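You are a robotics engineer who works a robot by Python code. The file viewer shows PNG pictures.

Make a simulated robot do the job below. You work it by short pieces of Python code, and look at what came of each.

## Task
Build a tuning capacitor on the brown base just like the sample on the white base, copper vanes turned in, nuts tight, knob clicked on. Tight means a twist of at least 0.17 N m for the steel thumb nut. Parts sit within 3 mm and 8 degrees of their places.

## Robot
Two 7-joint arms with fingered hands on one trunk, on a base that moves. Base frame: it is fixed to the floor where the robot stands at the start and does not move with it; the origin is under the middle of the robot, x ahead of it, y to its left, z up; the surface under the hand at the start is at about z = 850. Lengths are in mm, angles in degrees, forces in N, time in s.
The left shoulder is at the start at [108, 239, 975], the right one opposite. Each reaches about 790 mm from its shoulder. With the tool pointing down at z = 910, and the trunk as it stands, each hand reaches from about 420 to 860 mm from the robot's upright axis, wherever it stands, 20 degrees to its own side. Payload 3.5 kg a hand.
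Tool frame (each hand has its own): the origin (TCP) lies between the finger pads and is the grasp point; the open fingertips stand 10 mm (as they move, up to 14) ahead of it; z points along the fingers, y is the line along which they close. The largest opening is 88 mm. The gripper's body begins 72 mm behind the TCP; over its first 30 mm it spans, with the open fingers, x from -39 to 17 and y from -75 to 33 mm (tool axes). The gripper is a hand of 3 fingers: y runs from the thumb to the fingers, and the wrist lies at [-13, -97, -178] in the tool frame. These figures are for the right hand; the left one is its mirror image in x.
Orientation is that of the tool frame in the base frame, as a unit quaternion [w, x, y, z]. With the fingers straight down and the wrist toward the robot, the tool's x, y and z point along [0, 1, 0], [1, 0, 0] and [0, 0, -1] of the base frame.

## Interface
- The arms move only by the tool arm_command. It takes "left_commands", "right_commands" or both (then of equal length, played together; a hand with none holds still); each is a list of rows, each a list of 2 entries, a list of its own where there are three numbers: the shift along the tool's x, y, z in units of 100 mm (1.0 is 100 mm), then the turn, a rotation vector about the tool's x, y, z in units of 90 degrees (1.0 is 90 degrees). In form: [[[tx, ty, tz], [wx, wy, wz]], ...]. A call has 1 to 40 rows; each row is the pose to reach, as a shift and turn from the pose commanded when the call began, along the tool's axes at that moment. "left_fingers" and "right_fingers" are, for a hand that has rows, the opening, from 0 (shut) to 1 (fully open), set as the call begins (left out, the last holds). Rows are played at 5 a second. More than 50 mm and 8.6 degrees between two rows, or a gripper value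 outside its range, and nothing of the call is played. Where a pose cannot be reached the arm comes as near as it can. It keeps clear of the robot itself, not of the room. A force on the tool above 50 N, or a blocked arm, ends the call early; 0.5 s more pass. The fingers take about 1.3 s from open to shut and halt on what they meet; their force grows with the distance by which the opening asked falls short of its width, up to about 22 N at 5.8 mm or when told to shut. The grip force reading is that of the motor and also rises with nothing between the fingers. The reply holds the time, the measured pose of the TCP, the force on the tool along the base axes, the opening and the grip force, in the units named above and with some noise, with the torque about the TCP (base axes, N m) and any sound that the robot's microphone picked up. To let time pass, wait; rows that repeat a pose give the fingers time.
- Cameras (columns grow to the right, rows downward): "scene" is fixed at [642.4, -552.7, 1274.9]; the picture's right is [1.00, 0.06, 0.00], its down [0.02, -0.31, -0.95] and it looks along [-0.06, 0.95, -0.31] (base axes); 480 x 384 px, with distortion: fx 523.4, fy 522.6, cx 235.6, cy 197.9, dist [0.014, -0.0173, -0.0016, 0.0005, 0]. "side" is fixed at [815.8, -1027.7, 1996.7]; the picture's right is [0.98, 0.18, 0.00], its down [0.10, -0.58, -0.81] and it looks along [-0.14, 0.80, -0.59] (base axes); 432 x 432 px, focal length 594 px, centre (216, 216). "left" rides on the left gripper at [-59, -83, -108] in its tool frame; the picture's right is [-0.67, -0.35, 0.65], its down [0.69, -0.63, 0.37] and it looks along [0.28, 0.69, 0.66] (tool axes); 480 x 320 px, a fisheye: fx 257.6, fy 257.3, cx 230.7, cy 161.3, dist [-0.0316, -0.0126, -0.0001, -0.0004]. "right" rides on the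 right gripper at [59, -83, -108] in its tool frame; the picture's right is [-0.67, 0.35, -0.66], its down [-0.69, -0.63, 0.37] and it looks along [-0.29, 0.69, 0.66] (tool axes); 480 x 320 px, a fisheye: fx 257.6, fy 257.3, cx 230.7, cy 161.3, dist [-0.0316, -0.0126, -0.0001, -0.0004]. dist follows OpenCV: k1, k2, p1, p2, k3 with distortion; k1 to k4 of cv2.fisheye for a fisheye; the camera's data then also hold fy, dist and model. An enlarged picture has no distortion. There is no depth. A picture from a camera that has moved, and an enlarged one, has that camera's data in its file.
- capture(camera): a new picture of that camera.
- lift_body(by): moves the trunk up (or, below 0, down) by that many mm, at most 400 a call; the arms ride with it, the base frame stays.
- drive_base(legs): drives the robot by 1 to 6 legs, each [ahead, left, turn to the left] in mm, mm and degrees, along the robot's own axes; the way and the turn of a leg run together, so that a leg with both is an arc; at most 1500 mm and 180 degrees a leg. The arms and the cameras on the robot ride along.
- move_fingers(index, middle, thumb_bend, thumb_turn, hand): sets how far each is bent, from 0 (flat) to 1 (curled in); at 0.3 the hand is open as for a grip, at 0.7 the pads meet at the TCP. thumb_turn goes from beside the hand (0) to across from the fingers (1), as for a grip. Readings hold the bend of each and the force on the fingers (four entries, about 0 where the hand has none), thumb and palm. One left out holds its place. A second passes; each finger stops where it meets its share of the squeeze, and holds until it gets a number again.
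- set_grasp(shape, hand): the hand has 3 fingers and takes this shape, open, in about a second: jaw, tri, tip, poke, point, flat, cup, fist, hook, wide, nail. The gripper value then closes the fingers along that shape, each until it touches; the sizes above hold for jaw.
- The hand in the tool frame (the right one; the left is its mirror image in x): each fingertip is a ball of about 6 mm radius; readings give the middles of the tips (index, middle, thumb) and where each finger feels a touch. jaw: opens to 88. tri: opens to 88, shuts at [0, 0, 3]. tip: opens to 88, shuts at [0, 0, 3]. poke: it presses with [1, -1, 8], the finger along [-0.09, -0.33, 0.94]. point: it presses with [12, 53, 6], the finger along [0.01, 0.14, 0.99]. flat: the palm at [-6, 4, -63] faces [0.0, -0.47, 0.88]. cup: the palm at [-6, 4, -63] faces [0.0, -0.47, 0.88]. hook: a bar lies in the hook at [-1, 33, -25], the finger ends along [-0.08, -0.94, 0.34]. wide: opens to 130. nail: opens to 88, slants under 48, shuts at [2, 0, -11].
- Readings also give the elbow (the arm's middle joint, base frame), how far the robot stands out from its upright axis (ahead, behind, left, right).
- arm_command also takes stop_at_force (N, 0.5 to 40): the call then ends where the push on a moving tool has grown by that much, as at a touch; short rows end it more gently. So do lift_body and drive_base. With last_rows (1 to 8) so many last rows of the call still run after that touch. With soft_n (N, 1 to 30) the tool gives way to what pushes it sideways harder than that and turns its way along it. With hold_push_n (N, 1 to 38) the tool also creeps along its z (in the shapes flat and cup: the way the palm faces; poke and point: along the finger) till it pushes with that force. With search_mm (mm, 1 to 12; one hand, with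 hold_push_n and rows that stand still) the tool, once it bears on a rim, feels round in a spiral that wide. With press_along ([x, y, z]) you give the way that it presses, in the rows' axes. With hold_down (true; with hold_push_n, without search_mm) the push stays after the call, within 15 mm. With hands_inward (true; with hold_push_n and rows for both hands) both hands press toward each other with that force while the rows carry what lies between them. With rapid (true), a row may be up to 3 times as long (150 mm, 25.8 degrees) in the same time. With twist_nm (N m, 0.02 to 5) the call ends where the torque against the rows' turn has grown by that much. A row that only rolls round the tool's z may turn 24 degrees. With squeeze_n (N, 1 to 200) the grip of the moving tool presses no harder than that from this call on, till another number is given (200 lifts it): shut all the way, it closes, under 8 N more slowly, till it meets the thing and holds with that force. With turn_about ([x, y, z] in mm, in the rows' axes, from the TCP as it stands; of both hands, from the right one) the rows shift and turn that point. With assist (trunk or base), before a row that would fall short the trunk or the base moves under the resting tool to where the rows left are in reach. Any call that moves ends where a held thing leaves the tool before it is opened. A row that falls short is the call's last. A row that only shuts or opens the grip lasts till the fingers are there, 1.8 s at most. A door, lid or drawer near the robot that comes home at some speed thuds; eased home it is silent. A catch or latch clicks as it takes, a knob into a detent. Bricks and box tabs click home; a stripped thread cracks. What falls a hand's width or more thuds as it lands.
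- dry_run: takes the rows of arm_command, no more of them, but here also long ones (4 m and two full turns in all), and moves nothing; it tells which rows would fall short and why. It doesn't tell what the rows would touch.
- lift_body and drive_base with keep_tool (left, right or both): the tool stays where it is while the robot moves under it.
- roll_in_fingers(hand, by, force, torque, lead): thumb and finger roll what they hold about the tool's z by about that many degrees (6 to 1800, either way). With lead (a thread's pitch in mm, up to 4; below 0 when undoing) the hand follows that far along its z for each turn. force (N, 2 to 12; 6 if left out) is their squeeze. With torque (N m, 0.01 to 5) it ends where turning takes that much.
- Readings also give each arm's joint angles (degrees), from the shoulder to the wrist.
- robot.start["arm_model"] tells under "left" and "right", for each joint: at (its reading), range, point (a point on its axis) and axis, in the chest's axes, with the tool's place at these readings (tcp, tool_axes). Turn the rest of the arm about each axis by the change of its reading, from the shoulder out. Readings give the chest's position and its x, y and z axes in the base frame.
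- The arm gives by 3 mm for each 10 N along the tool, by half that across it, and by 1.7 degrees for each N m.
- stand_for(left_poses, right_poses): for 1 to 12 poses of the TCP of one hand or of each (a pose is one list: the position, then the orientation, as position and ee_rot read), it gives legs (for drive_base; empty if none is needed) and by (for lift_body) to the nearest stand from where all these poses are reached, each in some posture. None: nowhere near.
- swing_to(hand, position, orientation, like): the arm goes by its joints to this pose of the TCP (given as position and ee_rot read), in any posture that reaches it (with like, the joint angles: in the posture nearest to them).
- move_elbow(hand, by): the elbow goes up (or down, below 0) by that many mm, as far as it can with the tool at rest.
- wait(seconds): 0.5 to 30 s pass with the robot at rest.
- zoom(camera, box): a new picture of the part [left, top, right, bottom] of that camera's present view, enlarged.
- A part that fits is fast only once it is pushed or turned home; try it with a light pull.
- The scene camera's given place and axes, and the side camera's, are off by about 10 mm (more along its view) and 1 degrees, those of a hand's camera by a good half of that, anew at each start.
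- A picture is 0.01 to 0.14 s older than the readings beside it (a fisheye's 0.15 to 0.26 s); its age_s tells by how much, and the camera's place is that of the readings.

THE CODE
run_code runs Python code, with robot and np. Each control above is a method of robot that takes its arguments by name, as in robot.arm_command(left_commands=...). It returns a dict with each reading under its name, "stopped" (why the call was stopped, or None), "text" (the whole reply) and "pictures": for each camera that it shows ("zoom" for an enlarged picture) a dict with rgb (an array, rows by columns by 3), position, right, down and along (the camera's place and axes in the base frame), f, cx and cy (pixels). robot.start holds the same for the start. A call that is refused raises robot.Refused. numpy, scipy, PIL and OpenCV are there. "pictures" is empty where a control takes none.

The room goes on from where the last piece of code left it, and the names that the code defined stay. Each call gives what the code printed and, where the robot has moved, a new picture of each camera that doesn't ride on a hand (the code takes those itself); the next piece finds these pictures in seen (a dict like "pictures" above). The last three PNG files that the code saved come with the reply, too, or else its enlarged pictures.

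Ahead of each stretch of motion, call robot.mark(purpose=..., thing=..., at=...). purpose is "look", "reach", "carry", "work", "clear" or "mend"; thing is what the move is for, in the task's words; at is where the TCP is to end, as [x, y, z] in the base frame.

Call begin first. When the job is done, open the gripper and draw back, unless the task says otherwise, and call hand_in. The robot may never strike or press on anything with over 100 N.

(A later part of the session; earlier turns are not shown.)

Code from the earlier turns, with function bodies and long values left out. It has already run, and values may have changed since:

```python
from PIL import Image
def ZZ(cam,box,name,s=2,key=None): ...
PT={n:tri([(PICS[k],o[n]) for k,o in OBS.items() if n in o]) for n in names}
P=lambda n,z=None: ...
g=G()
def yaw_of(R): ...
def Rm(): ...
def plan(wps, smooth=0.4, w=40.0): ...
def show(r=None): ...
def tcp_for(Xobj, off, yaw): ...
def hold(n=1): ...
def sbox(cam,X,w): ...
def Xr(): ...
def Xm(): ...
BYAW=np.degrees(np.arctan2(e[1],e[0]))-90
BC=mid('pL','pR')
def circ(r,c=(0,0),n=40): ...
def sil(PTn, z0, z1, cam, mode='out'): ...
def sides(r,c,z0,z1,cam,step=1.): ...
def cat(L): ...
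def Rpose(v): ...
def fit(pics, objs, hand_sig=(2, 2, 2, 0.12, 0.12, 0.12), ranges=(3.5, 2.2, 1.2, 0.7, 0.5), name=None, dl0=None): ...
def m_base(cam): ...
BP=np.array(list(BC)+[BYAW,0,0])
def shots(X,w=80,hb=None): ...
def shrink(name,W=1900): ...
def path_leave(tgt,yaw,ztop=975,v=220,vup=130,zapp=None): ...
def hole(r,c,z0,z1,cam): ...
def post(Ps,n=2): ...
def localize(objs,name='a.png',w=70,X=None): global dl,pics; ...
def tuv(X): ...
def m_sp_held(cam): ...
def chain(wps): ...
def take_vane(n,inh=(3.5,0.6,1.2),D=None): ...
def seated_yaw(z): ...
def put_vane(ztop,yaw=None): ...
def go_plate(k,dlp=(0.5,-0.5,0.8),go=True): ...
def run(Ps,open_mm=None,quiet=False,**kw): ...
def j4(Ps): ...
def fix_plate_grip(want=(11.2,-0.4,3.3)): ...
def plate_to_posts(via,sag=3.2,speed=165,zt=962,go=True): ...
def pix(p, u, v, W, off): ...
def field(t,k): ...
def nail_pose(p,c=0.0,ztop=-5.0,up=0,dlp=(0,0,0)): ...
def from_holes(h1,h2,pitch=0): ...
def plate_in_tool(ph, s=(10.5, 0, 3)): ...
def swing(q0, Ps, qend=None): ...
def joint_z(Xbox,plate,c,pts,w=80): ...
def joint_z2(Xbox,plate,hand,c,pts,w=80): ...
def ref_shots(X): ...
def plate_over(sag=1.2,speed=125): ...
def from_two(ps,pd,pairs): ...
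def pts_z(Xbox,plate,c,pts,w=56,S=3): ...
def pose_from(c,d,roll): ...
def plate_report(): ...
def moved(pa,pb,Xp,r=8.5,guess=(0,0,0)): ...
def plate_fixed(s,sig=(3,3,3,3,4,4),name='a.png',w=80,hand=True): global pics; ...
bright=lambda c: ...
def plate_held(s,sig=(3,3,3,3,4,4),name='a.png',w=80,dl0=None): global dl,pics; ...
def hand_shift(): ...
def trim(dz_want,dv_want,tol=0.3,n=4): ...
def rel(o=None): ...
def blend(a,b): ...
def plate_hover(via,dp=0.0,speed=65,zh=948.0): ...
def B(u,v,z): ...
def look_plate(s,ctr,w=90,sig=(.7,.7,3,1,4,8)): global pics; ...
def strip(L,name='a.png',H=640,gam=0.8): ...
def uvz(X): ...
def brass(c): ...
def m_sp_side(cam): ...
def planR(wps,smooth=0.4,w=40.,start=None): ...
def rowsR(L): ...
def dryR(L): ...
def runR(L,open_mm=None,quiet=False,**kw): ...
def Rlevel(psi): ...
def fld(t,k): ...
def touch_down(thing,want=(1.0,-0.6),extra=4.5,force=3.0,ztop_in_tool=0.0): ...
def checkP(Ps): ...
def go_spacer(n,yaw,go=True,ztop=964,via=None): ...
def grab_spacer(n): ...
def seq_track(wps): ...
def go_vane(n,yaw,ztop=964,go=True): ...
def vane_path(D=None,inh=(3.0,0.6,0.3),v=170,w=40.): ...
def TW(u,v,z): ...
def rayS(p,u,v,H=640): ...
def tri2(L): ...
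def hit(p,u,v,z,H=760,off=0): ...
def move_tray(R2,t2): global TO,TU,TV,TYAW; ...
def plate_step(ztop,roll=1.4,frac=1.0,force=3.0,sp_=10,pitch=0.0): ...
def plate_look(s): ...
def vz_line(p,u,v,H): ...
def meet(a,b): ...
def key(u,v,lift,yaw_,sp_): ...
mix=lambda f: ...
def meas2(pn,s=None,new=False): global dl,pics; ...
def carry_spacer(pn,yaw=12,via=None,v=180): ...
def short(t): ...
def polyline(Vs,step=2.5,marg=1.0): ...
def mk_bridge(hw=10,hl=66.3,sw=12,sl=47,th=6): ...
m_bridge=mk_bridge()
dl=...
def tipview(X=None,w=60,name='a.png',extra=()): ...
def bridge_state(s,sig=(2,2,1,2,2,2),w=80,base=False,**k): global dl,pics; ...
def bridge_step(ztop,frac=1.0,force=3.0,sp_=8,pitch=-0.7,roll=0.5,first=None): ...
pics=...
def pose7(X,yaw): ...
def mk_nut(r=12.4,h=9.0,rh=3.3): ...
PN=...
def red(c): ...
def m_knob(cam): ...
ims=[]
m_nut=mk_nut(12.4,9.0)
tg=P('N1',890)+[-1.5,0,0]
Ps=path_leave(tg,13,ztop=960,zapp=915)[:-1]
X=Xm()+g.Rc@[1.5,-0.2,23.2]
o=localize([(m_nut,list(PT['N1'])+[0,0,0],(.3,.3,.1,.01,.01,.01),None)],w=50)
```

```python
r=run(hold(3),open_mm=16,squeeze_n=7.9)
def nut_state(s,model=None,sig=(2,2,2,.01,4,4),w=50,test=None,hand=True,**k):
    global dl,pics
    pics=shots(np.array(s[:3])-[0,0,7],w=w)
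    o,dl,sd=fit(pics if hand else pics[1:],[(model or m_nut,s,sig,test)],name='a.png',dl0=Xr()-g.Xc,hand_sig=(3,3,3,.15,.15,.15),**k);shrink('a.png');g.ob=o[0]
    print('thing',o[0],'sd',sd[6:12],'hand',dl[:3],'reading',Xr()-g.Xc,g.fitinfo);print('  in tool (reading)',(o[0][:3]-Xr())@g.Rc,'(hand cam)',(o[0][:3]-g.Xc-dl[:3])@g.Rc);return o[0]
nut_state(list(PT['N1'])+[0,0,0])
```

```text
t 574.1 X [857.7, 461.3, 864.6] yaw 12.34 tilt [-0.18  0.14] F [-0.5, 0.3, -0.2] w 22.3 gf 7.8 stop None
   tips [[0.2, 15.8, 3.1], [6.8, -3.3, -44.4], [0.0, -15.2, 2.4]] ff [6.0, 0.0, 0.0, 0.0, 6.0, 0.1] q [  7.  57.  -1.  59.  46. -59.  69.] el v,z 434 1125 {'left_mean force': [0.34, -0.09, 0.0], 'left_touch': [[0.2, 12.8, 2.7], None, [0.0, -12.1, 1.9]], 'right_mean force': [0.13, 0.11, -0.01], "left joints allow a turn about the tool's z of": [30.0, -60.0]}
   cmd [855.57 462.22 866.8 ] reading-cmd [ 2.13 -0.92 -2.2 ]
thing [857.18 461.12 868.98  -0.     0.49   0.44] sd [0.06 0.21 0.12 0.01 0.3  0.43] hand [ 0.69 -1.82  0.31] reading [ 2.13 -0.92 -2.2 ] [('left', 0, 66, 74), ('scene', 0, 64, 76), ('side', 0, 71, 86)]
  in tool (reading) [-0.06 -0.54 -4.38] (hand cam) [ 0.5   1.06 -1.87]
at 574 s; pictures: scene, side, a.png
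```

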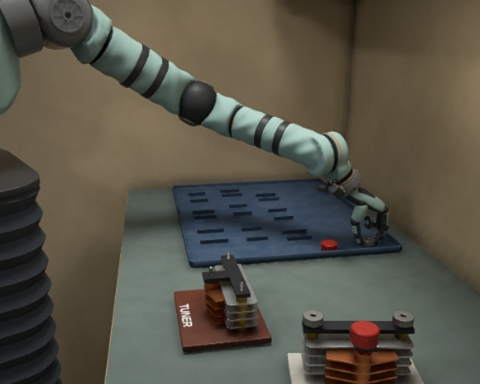

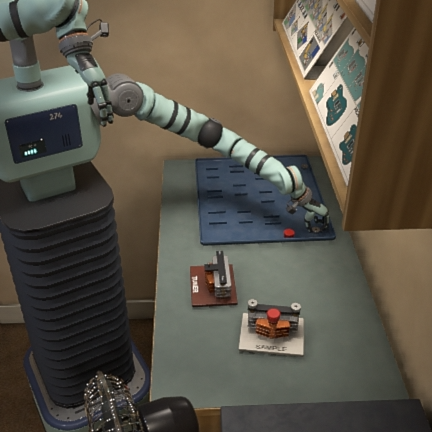

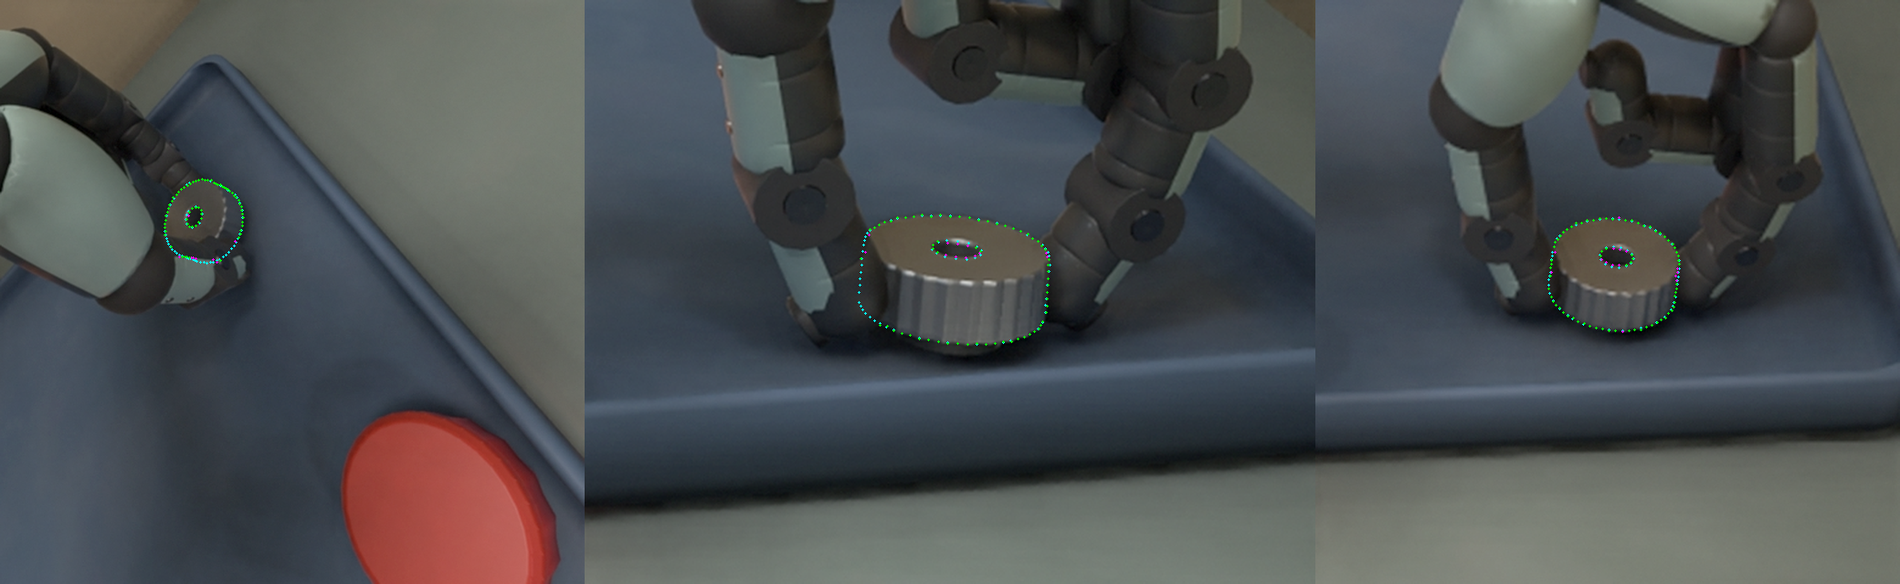

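```python
g.inn=np.array([0.2,0.0,-3.5])
g.Xc=Xr()+[0,0,0.8];X=Xm()
tg=tcp_for(P('pR',954.5),g.inn,13)+[1.5,-2.0,-0.5]
Ps=post(plan([(X[0],X[1],X[2]+10,None,40),(X[0],X[1],X[2]+35,None,90),(720,270,964,13,170),(tg[0]+5,tg[1]+7,964,13,150),(*tg,13,45)]),2)
if checkP(Ps):
    robot.mark(purpose='carry',thing='thumb nut',at=list(tg))
    r=run(Ps)
    ob=nut_state(list(Xr()+g.Rc@g.inn)+[0,0,0],sig=(3,3,3,.01,5,5),ranges=(4,2.5,1.5,1,.7,.5))
    g.bot=ob[:3]+Rpose(ob)@[0,0,-13];print('post-bottom',P('pR')-g.bot)
```

```text
22 every row is in reach j4 max 103 j6 min -139 j7 max 129 el v max 451 end [  26.   23.  -17.   96.   44. -137.  129.]
t 578.6 X [619.7, 123.5, 951.6] yaw 12.50 tilt [-0.23 -0.11] F [0.0, -0.3, -0.3] w 21.9 gf 7.6 stop None
   tips [[0.2, 15.8, 3.1], [6.8, -1.2, -49.5], [0.0, -15.2, 2.4]] ff [6.0, 0.0, 0.0, 0.1, 5.9, 0.0] q [  26.   25.  -18.   99.   47. -139.  132.] el v,z 278 1049 {'left_mean force': [0.06, -0.06, -0.48], 'left_touch': [[0.3, 12.4, 2.7], None, [0.1, -12.2, 2.4]], 'right_mean force': [0.36, 0.55, -0.03], "left joints allow a turn about the tool's z of": [330.0, -80.0]}
   cmd [621.84 121.26 950.5 ] reading-cmd [-2.14  2.24  1.1 ]
thing [618.23 124.04 954.83  -0.    -0.44   0.15] sd [0.06 0.2  0.13 0.01 0.31 0.49] hand [-5.22  1.07  4.1 ] reading [-2.14  2.24  1.1 ] [('left', 0, 57, 74), ('scene', 0, 72, 86), ('side', 0, 63, 87)]
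  in tool (reading) [ 0.85 -1.31 -3.23] (hand cam) [ 1.3   1.95 -0.22]
post-bottom [ 2.1  -0.49 -5.56]
at 579 s; pictures: scene, side, a.png
```

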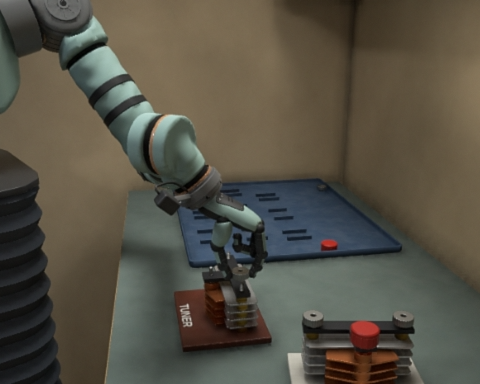

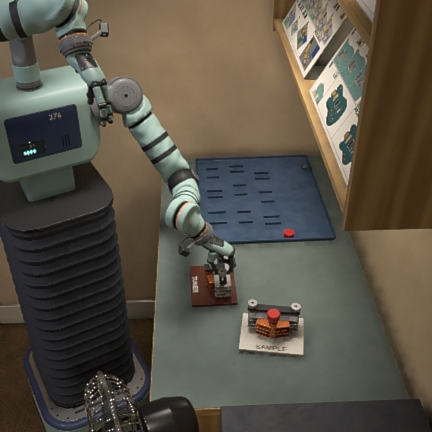

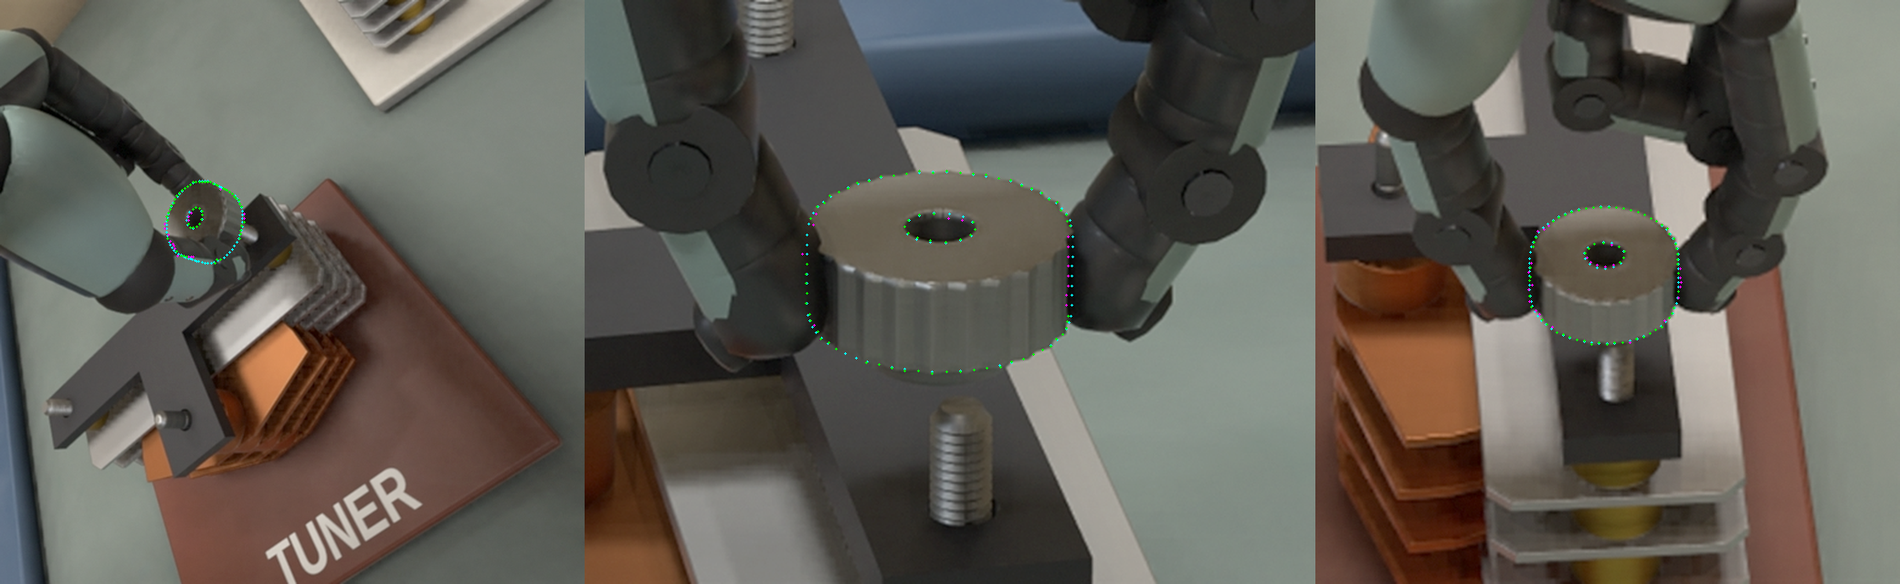

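```python
def put_nut(pn,extra=6,force=2.0):
    d=P(pn)-g.bot;gap=-d[2];d[2]=0;X=Xm()+d;rd0=Xr()-Xm();z0=Xr()[2]
    robot.mark(purpose='carry',thing='thumb nut',at=[X[0],X[1],X[2]-gap-2])
    Ps=plan([(X[0],X[1],X[2]-max(0.3,gap-3),None,8),(X[0],X[1],X[2]-gap-extra,None,5)],smooth=0.2);R0=g.Rc
    r=run(Ps,stop_at_force=force);g.Rc=R0
    if r['stopped']: g.Xc=Xr()-rd0
    ob=nut_state([*P(pn)[:2],g.ob[2]+Xr()[2]-z0,0,0,0],sig=(3,3,3,.01,5,5),ranges=(3,2,1.5,1,.7,.5))
    g.bot=ob[:3]+Rpose(ob)@[0,0,-13];print('post-bottom',P(pn)-g.bot)
put_nut('pR')
```

```text
t 581.6 X [621.1, 122.4, 940.3] yaw 12.43 tilt [-0.16 -0.02] F [-0.3, -3.1, -0.3] w 21.7 gf 8.0 stop stopped in row 13 (left hand): the force on the tool changed by as much as was asked; the commanded pose now lies on the row's line, as far along as the tool got
   tips [[0.2, 15.8, 3.1], [6.8, -1.2, -49.5], [0.0, -15.2, 2.4]] ff [5.8, 0.0, 0.0, 0.0, 6.6, 0.0] q [  26.   26.  -19.   97.   46. -136.  131.] el v,z 281 1048 {'left_touch': [[-0.5, 11.9, 2.9], None, [-0.1, -12.2, 2.3]], "left joints allow a turn about the tool's z of": [330.0, -80.0], 'stopped in row 13 (left hand)': "the force on the tool changed by as much as was asked; the commanded pose now lies on the row's line, as far along as the tool got"}
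   cmd [621.1 122.4 940.3] reading-cmd [-2.84  1.63  1.36]
thing [620.2  122.8  943.65   0.     0.1    0.06] sd [0.06 0.21 0.14 0.01 0.32 0.51] hand [-3.03  3.13  2.71] reading [-2.14  2.24  1.1 ] [('left', 0, 60, 75), ('scene', 0, 72, 87), ('side', 0, 57, 84)]
  in tool (reading) [ 0.59 -0.78 -3.35] (hand cam) [-0.47 -0.11 -1.75]
post-bottom [0.11 0.63 5.62]
at 582 s; pictures: scene, side, a.png
```

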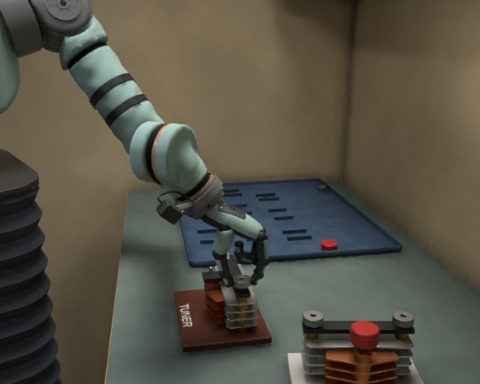

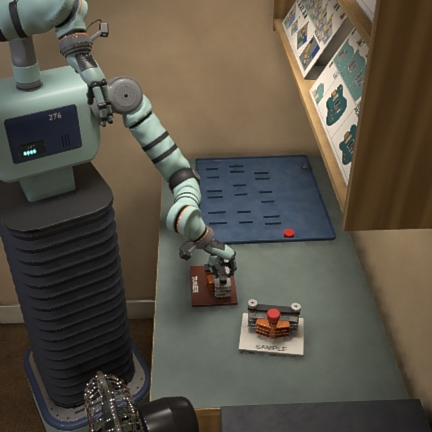

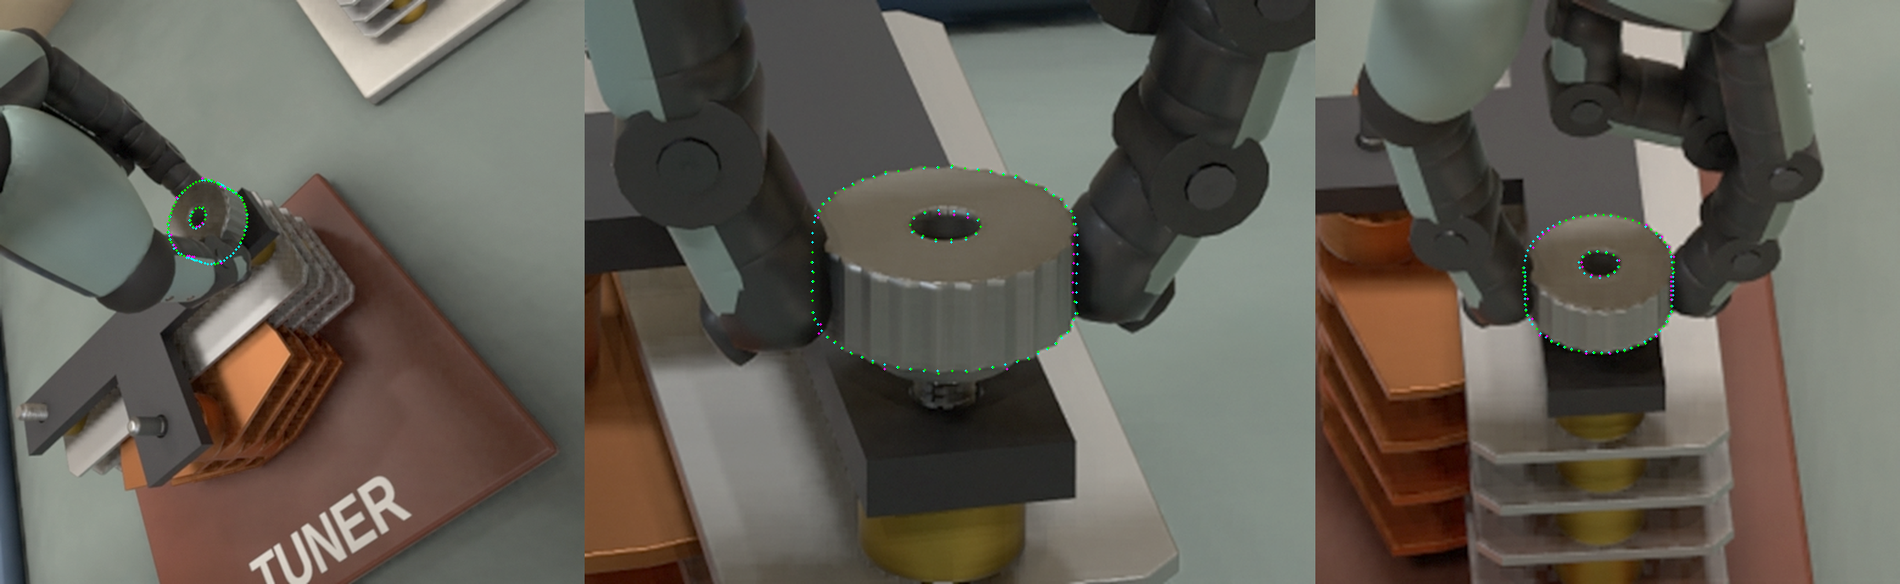

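```python
def roll(by,lead,torque=0.2,force=6,pn='pR',**k):
    robot.mark(purpose='work',thing='thumb nut',at=list(Xr()-[0,0,abs(lead or 0)*by/360]))
    rd0=Xr()-g.Xc;z0=Xr()[2]
    kw=dict(hand='left',by=by,force=force,**k)
    if torque: kw['torque']=torque
    if lead: kw['lead']=lead
    r=robot.roll_in_fingers(**kw);g.r=r;g.log.append(r['text']);g.Xc=Xr()-rd0
    if abs(yaw_of(Rm())-yaw_of(g.Rc))>1.5: g.Rc=Rm()
    show();print('torque',r['left_ft_torque']);print('\n'.join(l for l in r['text'].split('\n') if not l.startswith(('left_','right_','trunk','robot','stands','chest'))))
    z=g.ob[2];ob=nut_state([*P(pn)[:2],max(939.6,z+Xr()[2]-z0),0,0,0],sig=(3,3,3,.01,5,5),ranges=(3,2,1.5,1,.7,.5));print('sank',z-ob[2])
    return r
r=roll(720,0.8)
```

```text
t 623.5 X [621.8, 123.0, 939.9] yaw 12.50 tilt [-0.16 -0.02] F [1.5, 0.3, 0.7] w 28.2 gf 0.1 stop None
   tips [[-0.1, 21.2, 4.2], [7.1, -2.5, -43.5], [0.9, -21.5, 1.9]] ff [0.1, 0.1, 0.0, 0.1, 0.0, 0.1] q [  26.   26.  -20.   97.   46. -135.  131.] el v,z 280 1050 {'fingers rolled': 717.0, 'strokes': 21}
torque [0.02, -0.03, 0.01]
time_s: 623.5
fingers rolled: 717.0
strokes: 21
thing [620.32 122.91 940.85   0.     0.28   0.02] sd [0.06 0.21 0.14 0.01 0.32 0.5 ] hand [-3.09  3.12  2.23] reading [-2.14  2.24  1.1 ] [('left', 0, 64, 72), ('scene', 0, 81, 90), ('side', 0, 72, 90)]
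  in tool (reading) [ 0.25 -1.46 -0.95] (hand cam) [-0.82 -0.73  0.18]
sank 2.8054365461727
at 623 s; pictures: scene, side, a.png
```

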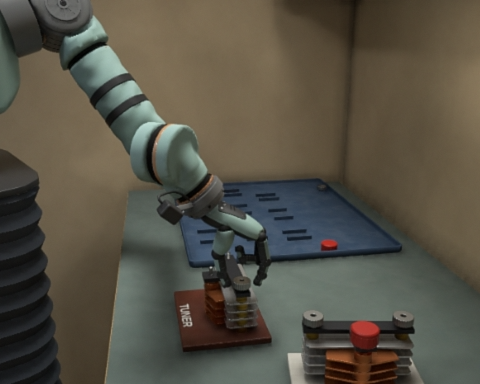

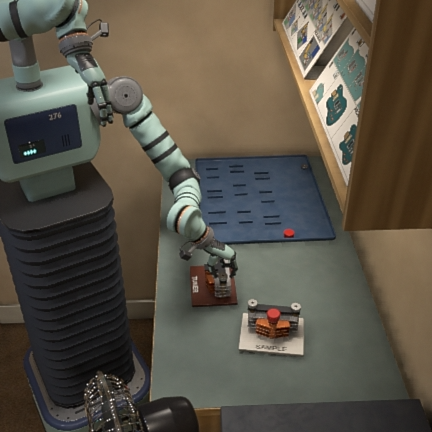

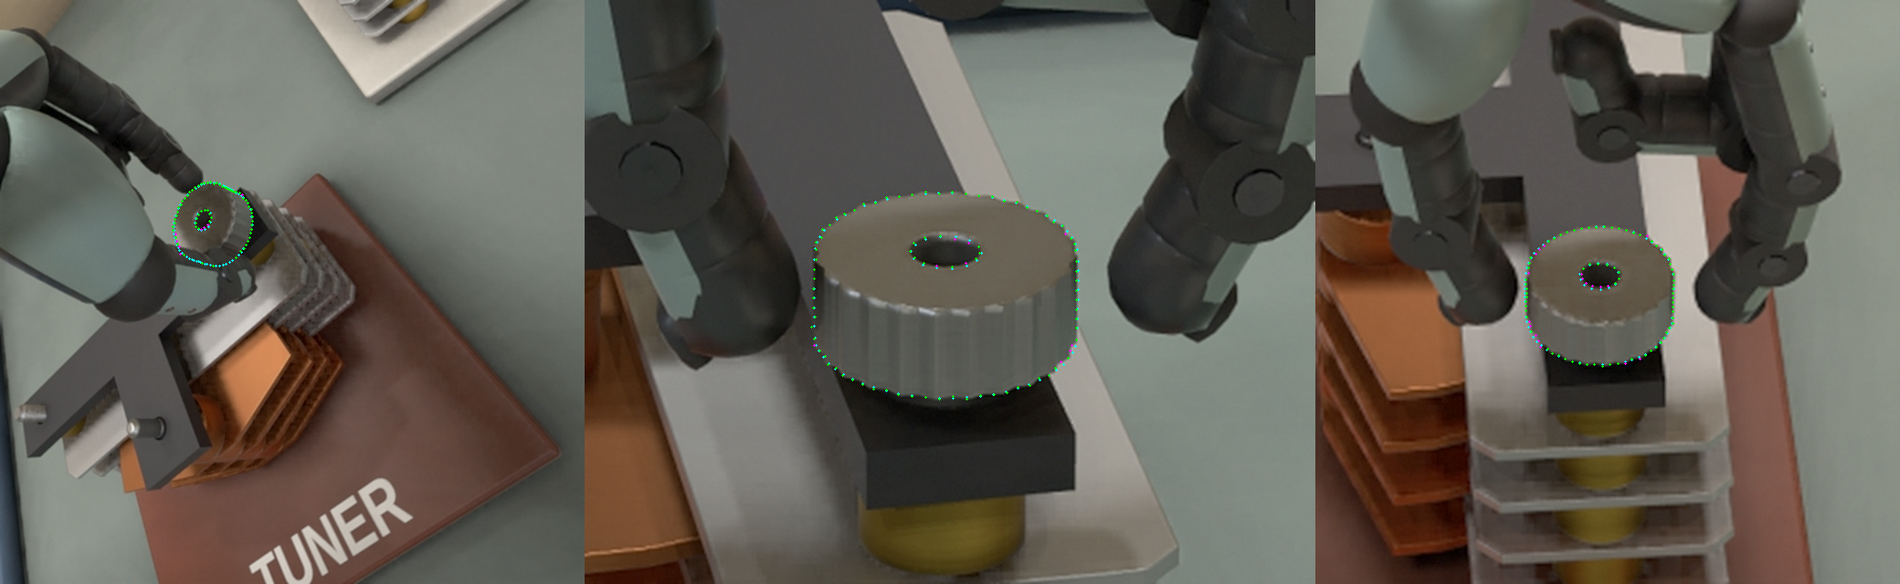

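```python
r=roll(720,1.0,torque=0.21)
```

```text
t 686.0 X [628.5, 111.3, 946.8] yaw -124.30 tilt [-0.37  0.35] F [-1.6, -3.7, -1.3] w 0.7 gf 19.2 stop the grip shut on nothing
   tips [[-2.3, 2.8, 2.0], [6.9, -2.0, -47.5], [5.5, 3.0, -1.2]] ff [0.2, 0.0, 0.1, 0.0, 0.0, 0.0] q [ 37.  54. -34.  74. 120. -81. -44.] el v,z 308 1158 {'left_mean force': [-1.11, -4.53, -0.54], 'right_mean force': [-0.06, -0.14, -0.28], 'fingers rolled': 709.0, 'strokes': 20}
torque [0.0, -0.02, 0.05]
time_s: 686.0
fingers rolled: 709.0
strokes: 20
stopped: the grip shut on nothing
thing [620.26 128.78 944.99   0.    -2.97  -3.21] sd [0.09 0.35 0.22 0.01 0.72 0.83] hand [-2.14  7.11 -3.5 ] reading [-2.14  2.24  1.1 ] [('left', 0, 40, 52), ('scene', 0, 28, 42), ('side', 0, 25, 40)]
  in tool (reading) [-16.66  -9.81   1.74] (hand cam) [-13.93  -5.75  -2.82]
sank -4.147596521884225
at 686 s; pictures: scene, side, a.png
```

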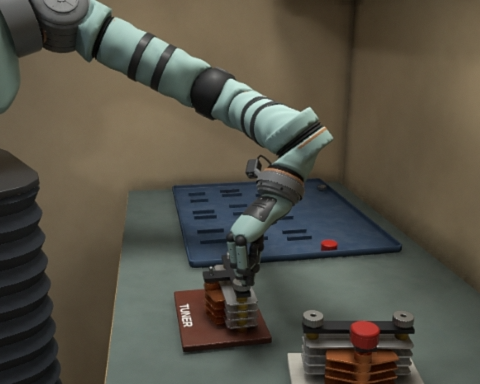

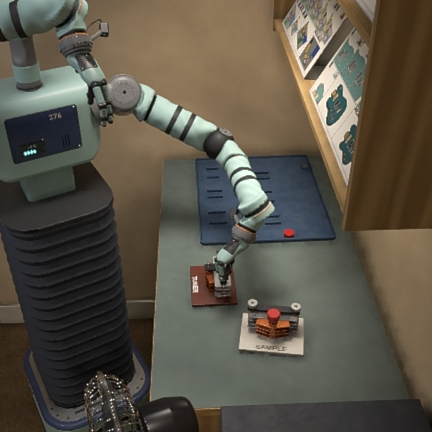

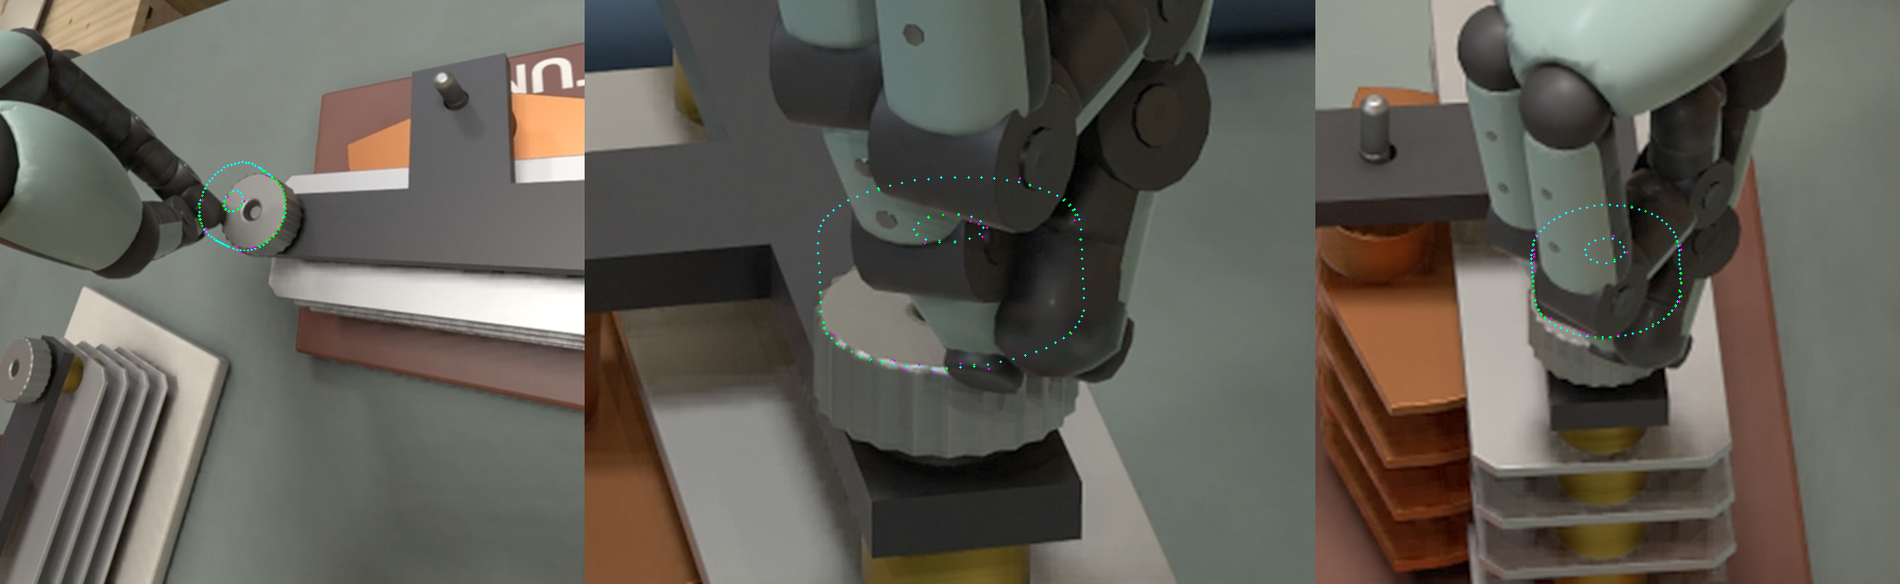

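```python
print(g.r['text'])
pics=[ZZ('scene',sbox('scene',B(-10,0,900),130),None),ZZ('side',sbox('side',B(-10,0,900),90),None),ZZ('left',[150,100,380,320],None)]
strip(pics,'b.png',H=620,gam=0.7)
g.zlo=928
p2=[ZZ('scene',sbox('scene',B(-12,0,925),90),None),ZZ('side',sbox('side',B(-12,0,925),66),None)]
o,_,sd=fit(p2,[(m_bridge,[*BC[:2],926.6,BYAW,-0.7,0],(2,2,.3,2,.3,.3),None),(m_base,BP,(2,2,.05,2,.01,.01),None)],name='a.png',ranges=(3,2,1.2,.7,.5));print(o[0],o[1]-BP,g.fitinfo)
```

```text
time_s: 686.0
left_position: [628.5, 111.3, 946.8]
left_ee_rot: [0.004, 0.956, -0.295, -0.002]
left_force: [-1.6, -3.7, -1.3]
left_mean force: [-1.11, -4.53, -0.54]
left_ft_torque: [0.0, -0.02, 0.05]
left_width: 0.7
left_finger_force: 19.2
left_shape: tip
left_bend: [0.71, 0.99, 0.75, 1.0]
left_finger forces: [0.2, 0.0, 0.1, 0.0, 0.0, 0.0]
left_fingertips: [[-2.3, 2.8, 2.0], [6.9, -2.0, -47.5], [5.5, 3.0, -1.2]]
left_joint angles: [36.8, 53.9, -34.3, 73.6, 120.5, -80.6, -43.7]
left_elbow: [552.4, 436.7, 1157.6]
right_position: [388.2, -5.0, 1460.5]
right_ee_rot: [-0.001, 0.941, 0.339, 0.0]
right_force: [0.0, -0.4, -0.5]
right_mean force: [-0.06, -0.14, -0.28]
right_ft_torque: [0.01, 0.01, -0.02]
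right_width: 87.5
right_finger_force: 0.1
right_shape: jaw
right_bend: [0.3, 0.3, 0.3, 0.97]
right_finger forces: [0.0, 0.0, 0.0, 0.0, 0.1, 0.0]
right_fingertips: [[5.3, 49.9, 2.3], [-9.3, 49.2, 2.7], [0.0, -49.7, 0.8]]
right_joint angles: [145.7, 34.5, -94.1, 71.9, -99.6, 101.6, -145.9]
right_elbow: [39.0, 2.1, 1568.5]
trunk travel left (down, up): [-362.0, 92.0]
robot x, y, heading: [80.0, 299.6, -50.5]
stands out: [534.0, 253.0, 529.0, 296.0]
chest position: [66.5, 312.6, 1287.7]
chest axes: [[0.6368, -0.7706, -0.0269], [0.7708, 0.637, -0.0009], [0.0179, -0.0202, 0.9996]]
fingers rolled: 709.0
strokes: 20
stopped: the grip shut on nothing
[607.93 175.81 926.18  13.95  -0.21  -0.09] [ 0.5  -1.45 -0.   -0.7  -0.   -0.  ] [('scene', 0, 105, 127), ('scene', 1, 20, 24), ('side', 0, 95, 129), ('side', 1, 13, 20)]
at 686 s; pictures: b.png, a.png
```

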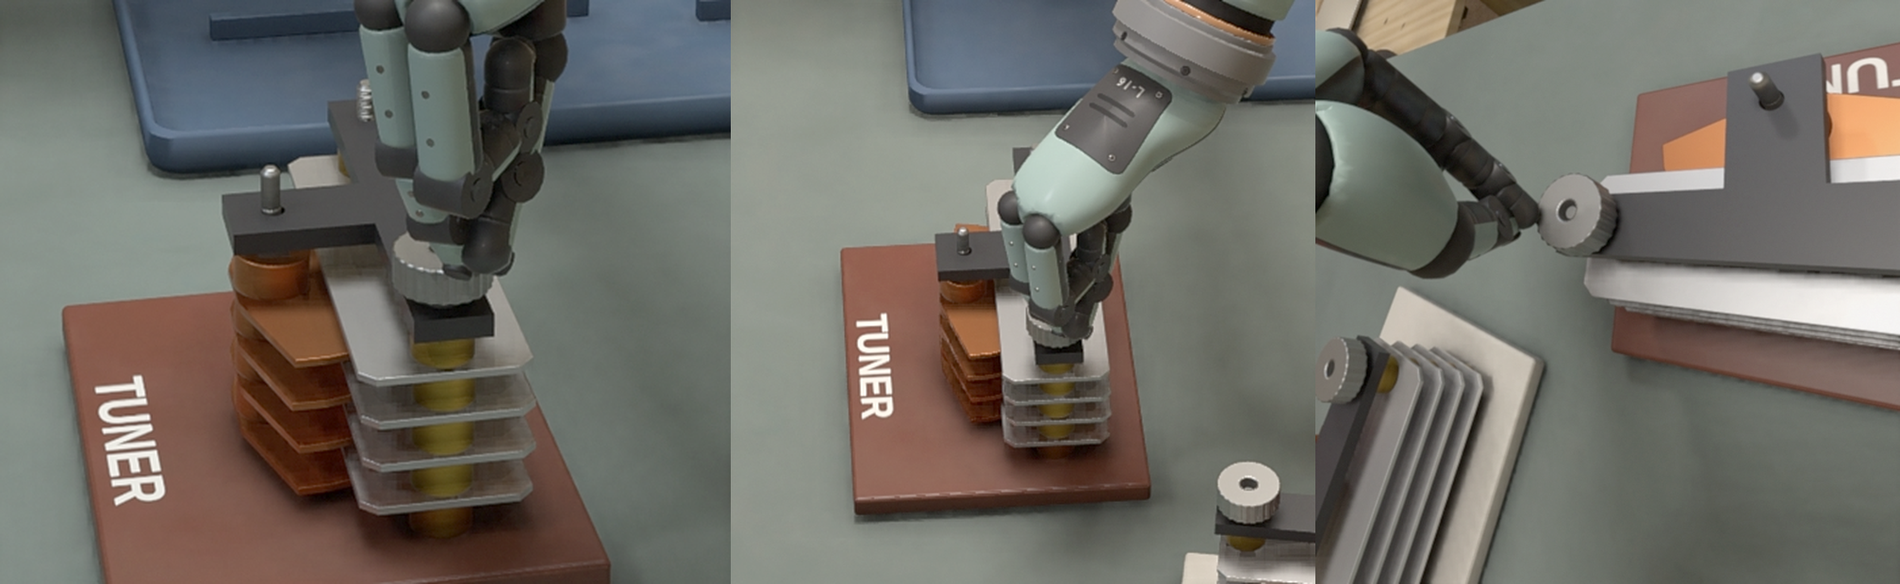

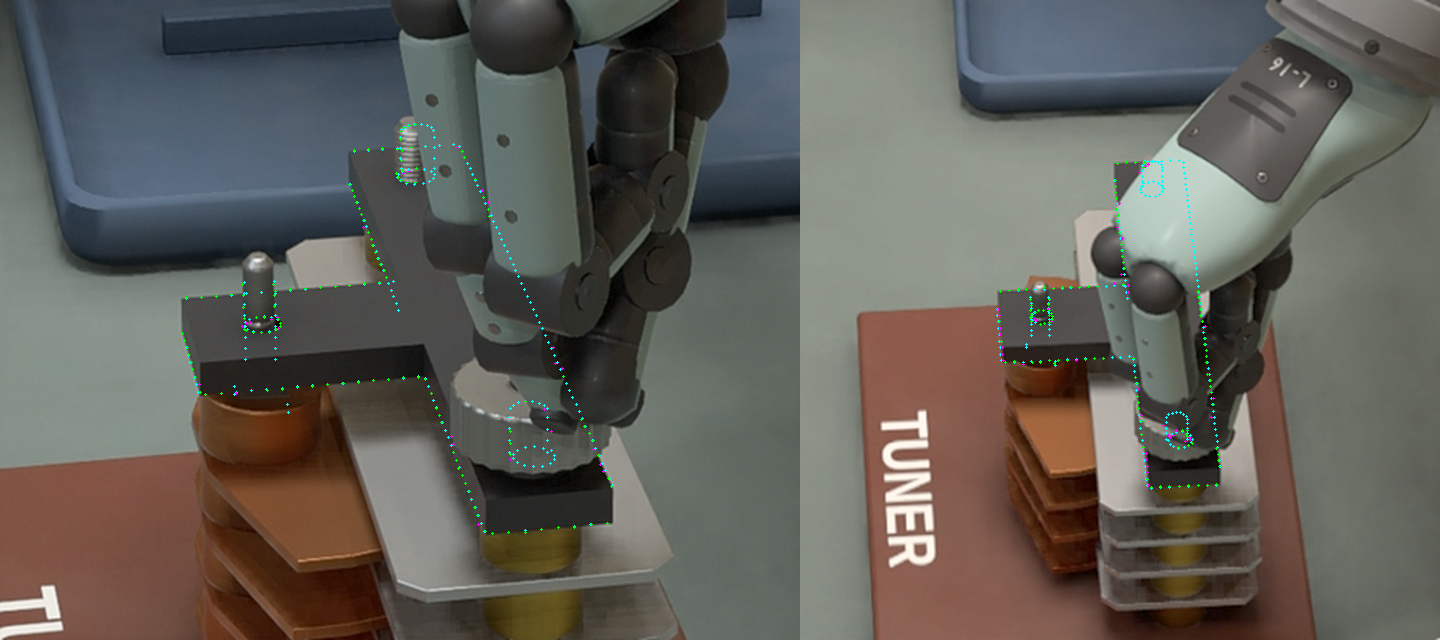

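```python
g.Rc=Rm();g.Xc=Xr();X=Xm();y0=yaw_of(g.Rc);print(y0)
NOFF=np.array([1.8,-0.5,0])
tg=tcp_for(P('pR',953),NOFF,y0)
Ps=post(plan([(X[0],X[1]-0.5,X[2]+5,None,20),(*tg,y0,30,(0,0))],smooth=0.3),1)
print(short(chain([(*tg,y0),(tg[0],tg[1],938,y0),(tg[0],tg[1],938,y0-45),(tg[0],tg[1],938,y0-75)])))
robot.mark(purpose='mend',thing='thumb nut',at=list(tg))
run(Ps,open_mm=30)
r=robot.set_grasp(shape='jaw',hand='left');g.r=r;show()
ob=nut_state([*P('pR')[:2],939.8,0,0,0],sig=(.5,.5,1,.01,.3,.3),ranges=(3,2,1.5,1,.7,.5))
z=robot.zoom(camera='scene',box=[200,240,280,304]);print([k for k in z if k!='pictures'])
```

```text
-124.29771823176935
every row is in reach | left fingertips at the last pose, as now bent (base frame): [[618.0, 129.0, 936.0], [620.0, 119.0, 985.0], [616.0, 122.0, 939.0]]
t 687.5 X [618.8, 126.7, 952.3] yaw -124.55 tilt [-0.54 -0.19] F [0.3, -0.2, -0.1] w 30.5 gf 0.1 stop None
   tips [[0.5, 21.0, 4.0], [6.7, -2.8, -39.7], [0.1, -21.7, 2.5]] ff [0.0, 0.0, 0.0, 0.0, 0.0, 0.0] q [ 34.  57. -34.  80. 120. -79. -41.] el v,z 327 1162 {"left joints allow a turn about the tool's z of": [200.0, -220.0]}
   cmd [618.53 124.06 953.  ] reading-cmd [ 0.27  2.64 -0.7 ]
t 688.4 X [618.9, 126.3, 952.4] yaw -124.55 tilt [-0.54 -0.19] F [0.9, 0.0, 0.1] w 81.7 gf 0.2 stop None
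   tips [[-4.0, 48.1, 2.1], [9.9, 47.3, 4.2], [0.1, -48.3, 2.3]] ff [0.1, 0.0, 0.0, 0.1, 0.0, 0.1] q [ 34.  57. -34.  80. 120. -79. -41.] el v,z 327 1162 {}
thing [620.46 123.29 939.28   0.     0.11   0.02] sd [0.05 0.19 0.13 0.01 0.22 0.26] hand [1.35 2.28 2.15] reading [ 0.37  2.24 -0.6 ] [('left', 0, 82, 90), ('scene', 0, 79, 90), ('side', 0, 67, 89)]
  in tool (reading) [ 2.99  1.61 13.12] (hand cam) [ 2.21  2.19 15.87]
['stopped', 'text', '5.99 times; it has an f, cx and cy of its own']
at 691 s; pictures: scene, side, a.png
```

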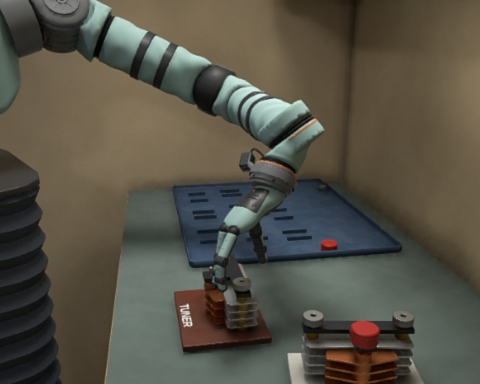

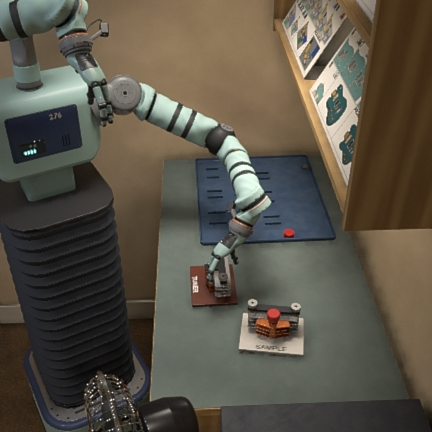

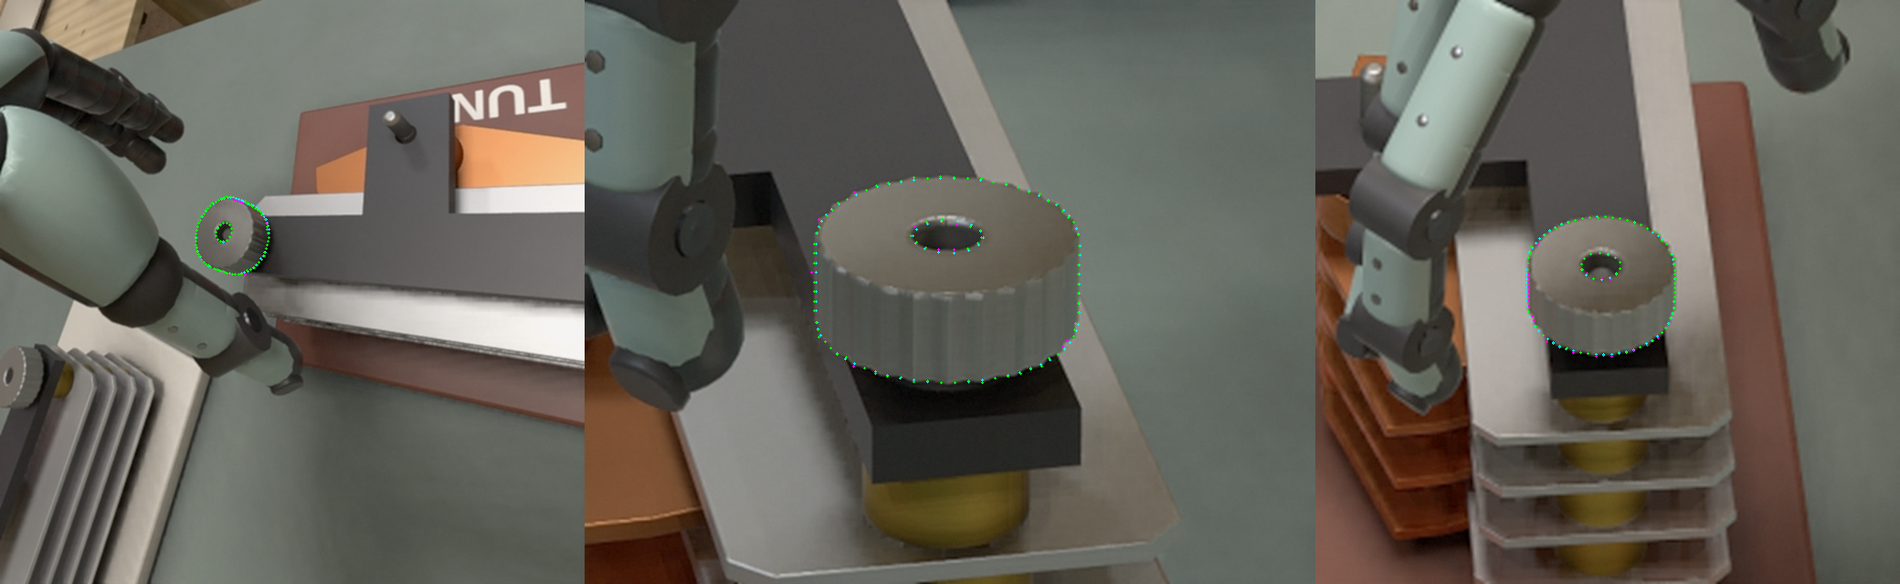

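```python
X=Xm()+g.Rc@[0.8,2.0,14.6]
robot.mark(purpose='reach',thing='thumb nut',at=list(X))
run(post(plan([(*X,None,18)],smooth=0.4),1),open_mm=33)
print('nut in tool by reading',(np.array([*P('pR')[:2],939.3])-Xr())@g.Rc)
tipview(w=50,name='b.png')
```

```text
t 693.9 X [620.0, 124.0, 938.3] yaw -124.55 tilt [-0.54 -0.19] F [-0.1, -0.5, 0.2] w 33.5 gf 0.1 stop None
   tips [[-5.0, 21.1, 3.5], [8.9, 22.2, 3.5], [-0.3, -23.7, 2.8]] ff [0.0, 0.0, 0.1, 0.0, 0.0, 0.0] q [ 34.  55. -34.  78. 119. -78. -43.] el v,z 320 1155 {"left joints allow a turn about the tool's z of": [190.0, -220.0]}
   cmd [618.06 121.95 938.4 ] reading-cmd [ 1.94  2.05 -0.1 ]
nut in tool by reading [ 0.55  0.28 -1.  ]
at 694 s; pictures: scene, side, b.png
```

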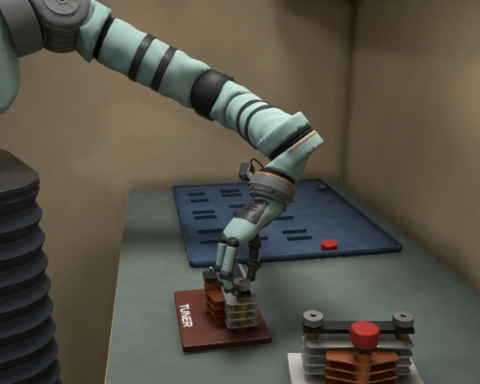

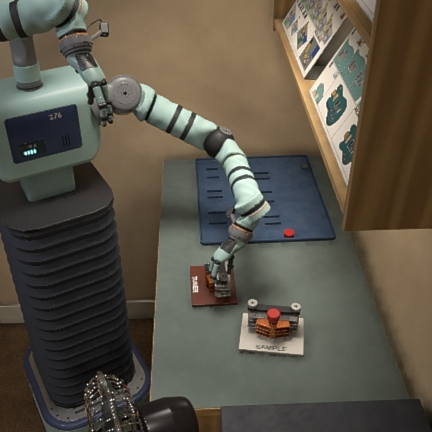

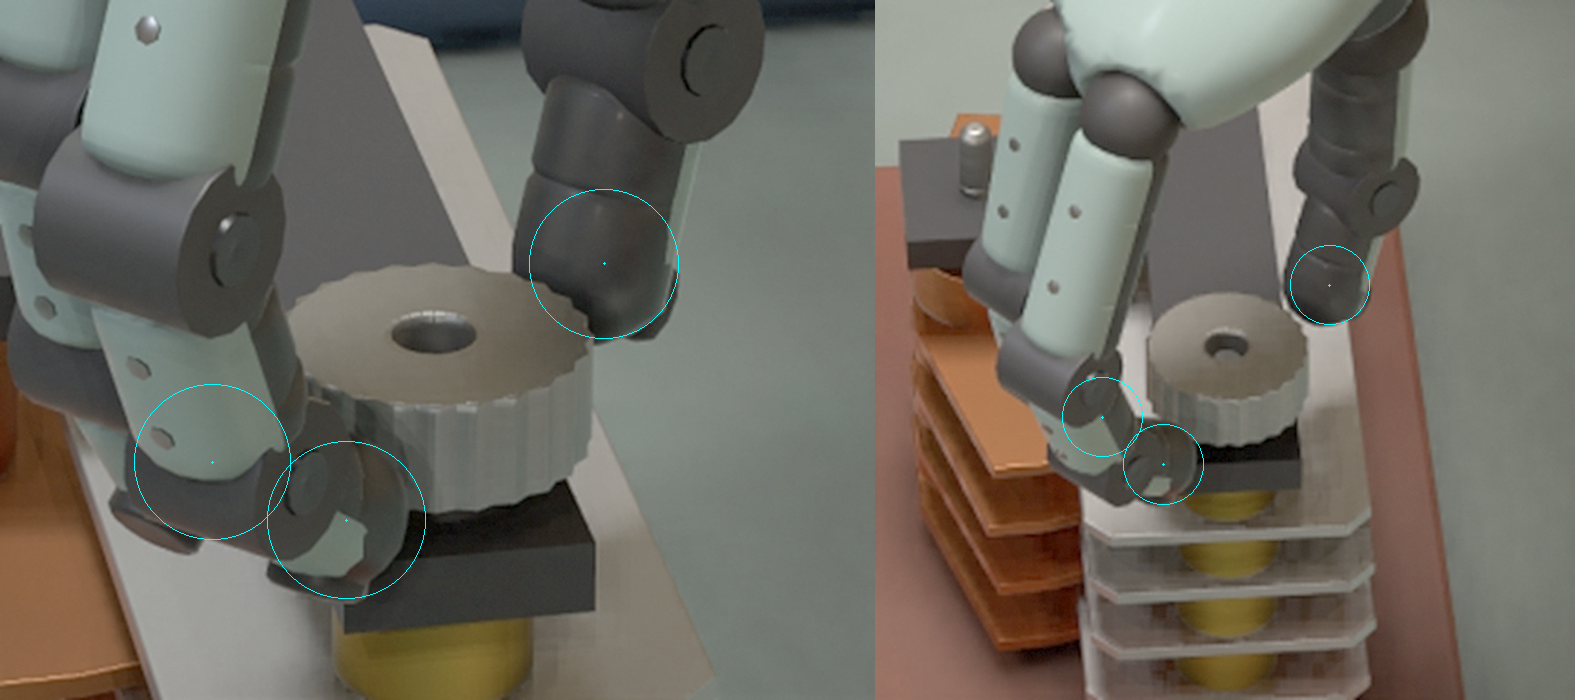

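```python
robot.mark(purpose='work',thing='thumb nut',at=list(Xr()))
r=run(hold(4),open_mm=12,squeeze_n=18);print(r['left_ft_torque'],[ (k,v) for k,v in r.items() if 'torque' in k])
pics=[ZZ('scene',sbox('scene',P('pR',935),50),None),ZZ('side',sbox('side',P('pR',935),40),None),ZZ('left',[205,150,325,270],None)];strip(pics,'a.png',H=560,gam=0.65);K0=pics
```

```text
t 695.7 X [620.2, 123.9, 938.3] yaw -124.55 tilt [-0.54 -0.19] F [0.7, -0.3, -0.8] w 18.1 gf 13.0 stop None
   tips [[-5.6, 14.5, 3.0], [9.0, 14.8, 3.3], [-0.1, -16.5, 1.4]] ff [6.7, 4.4, 0.1, 0.0, 10.2, 0.1] q [ 34.  55. -34.  78. 119. -78. -43.] el v,z 320 1155 {'left_mean force': [-0.43, -0.41, -0.07], 'left_touch': [[-4.6, 10.2, 3.4], [6.8, 12.7, 2.7], [0.5, -11.9, 1.7]], 'right_mean force': [-0.08, 0.04, -0.09], "left joints allow a turn about the tool's z of": [190.0, -220.0]}
   cmd [618.06 121.95 938.4 ] reading-cmd [ 2.14  1.95 -0.1 ]
[0.0, -0.03, 0.06] [('left_ft_torque', [0.0, -0.03, 0.06]), ('right_ft_torque', [0.02, -0.01, -0.01])]
at 696 s; pictures: scene, side, a.png
```

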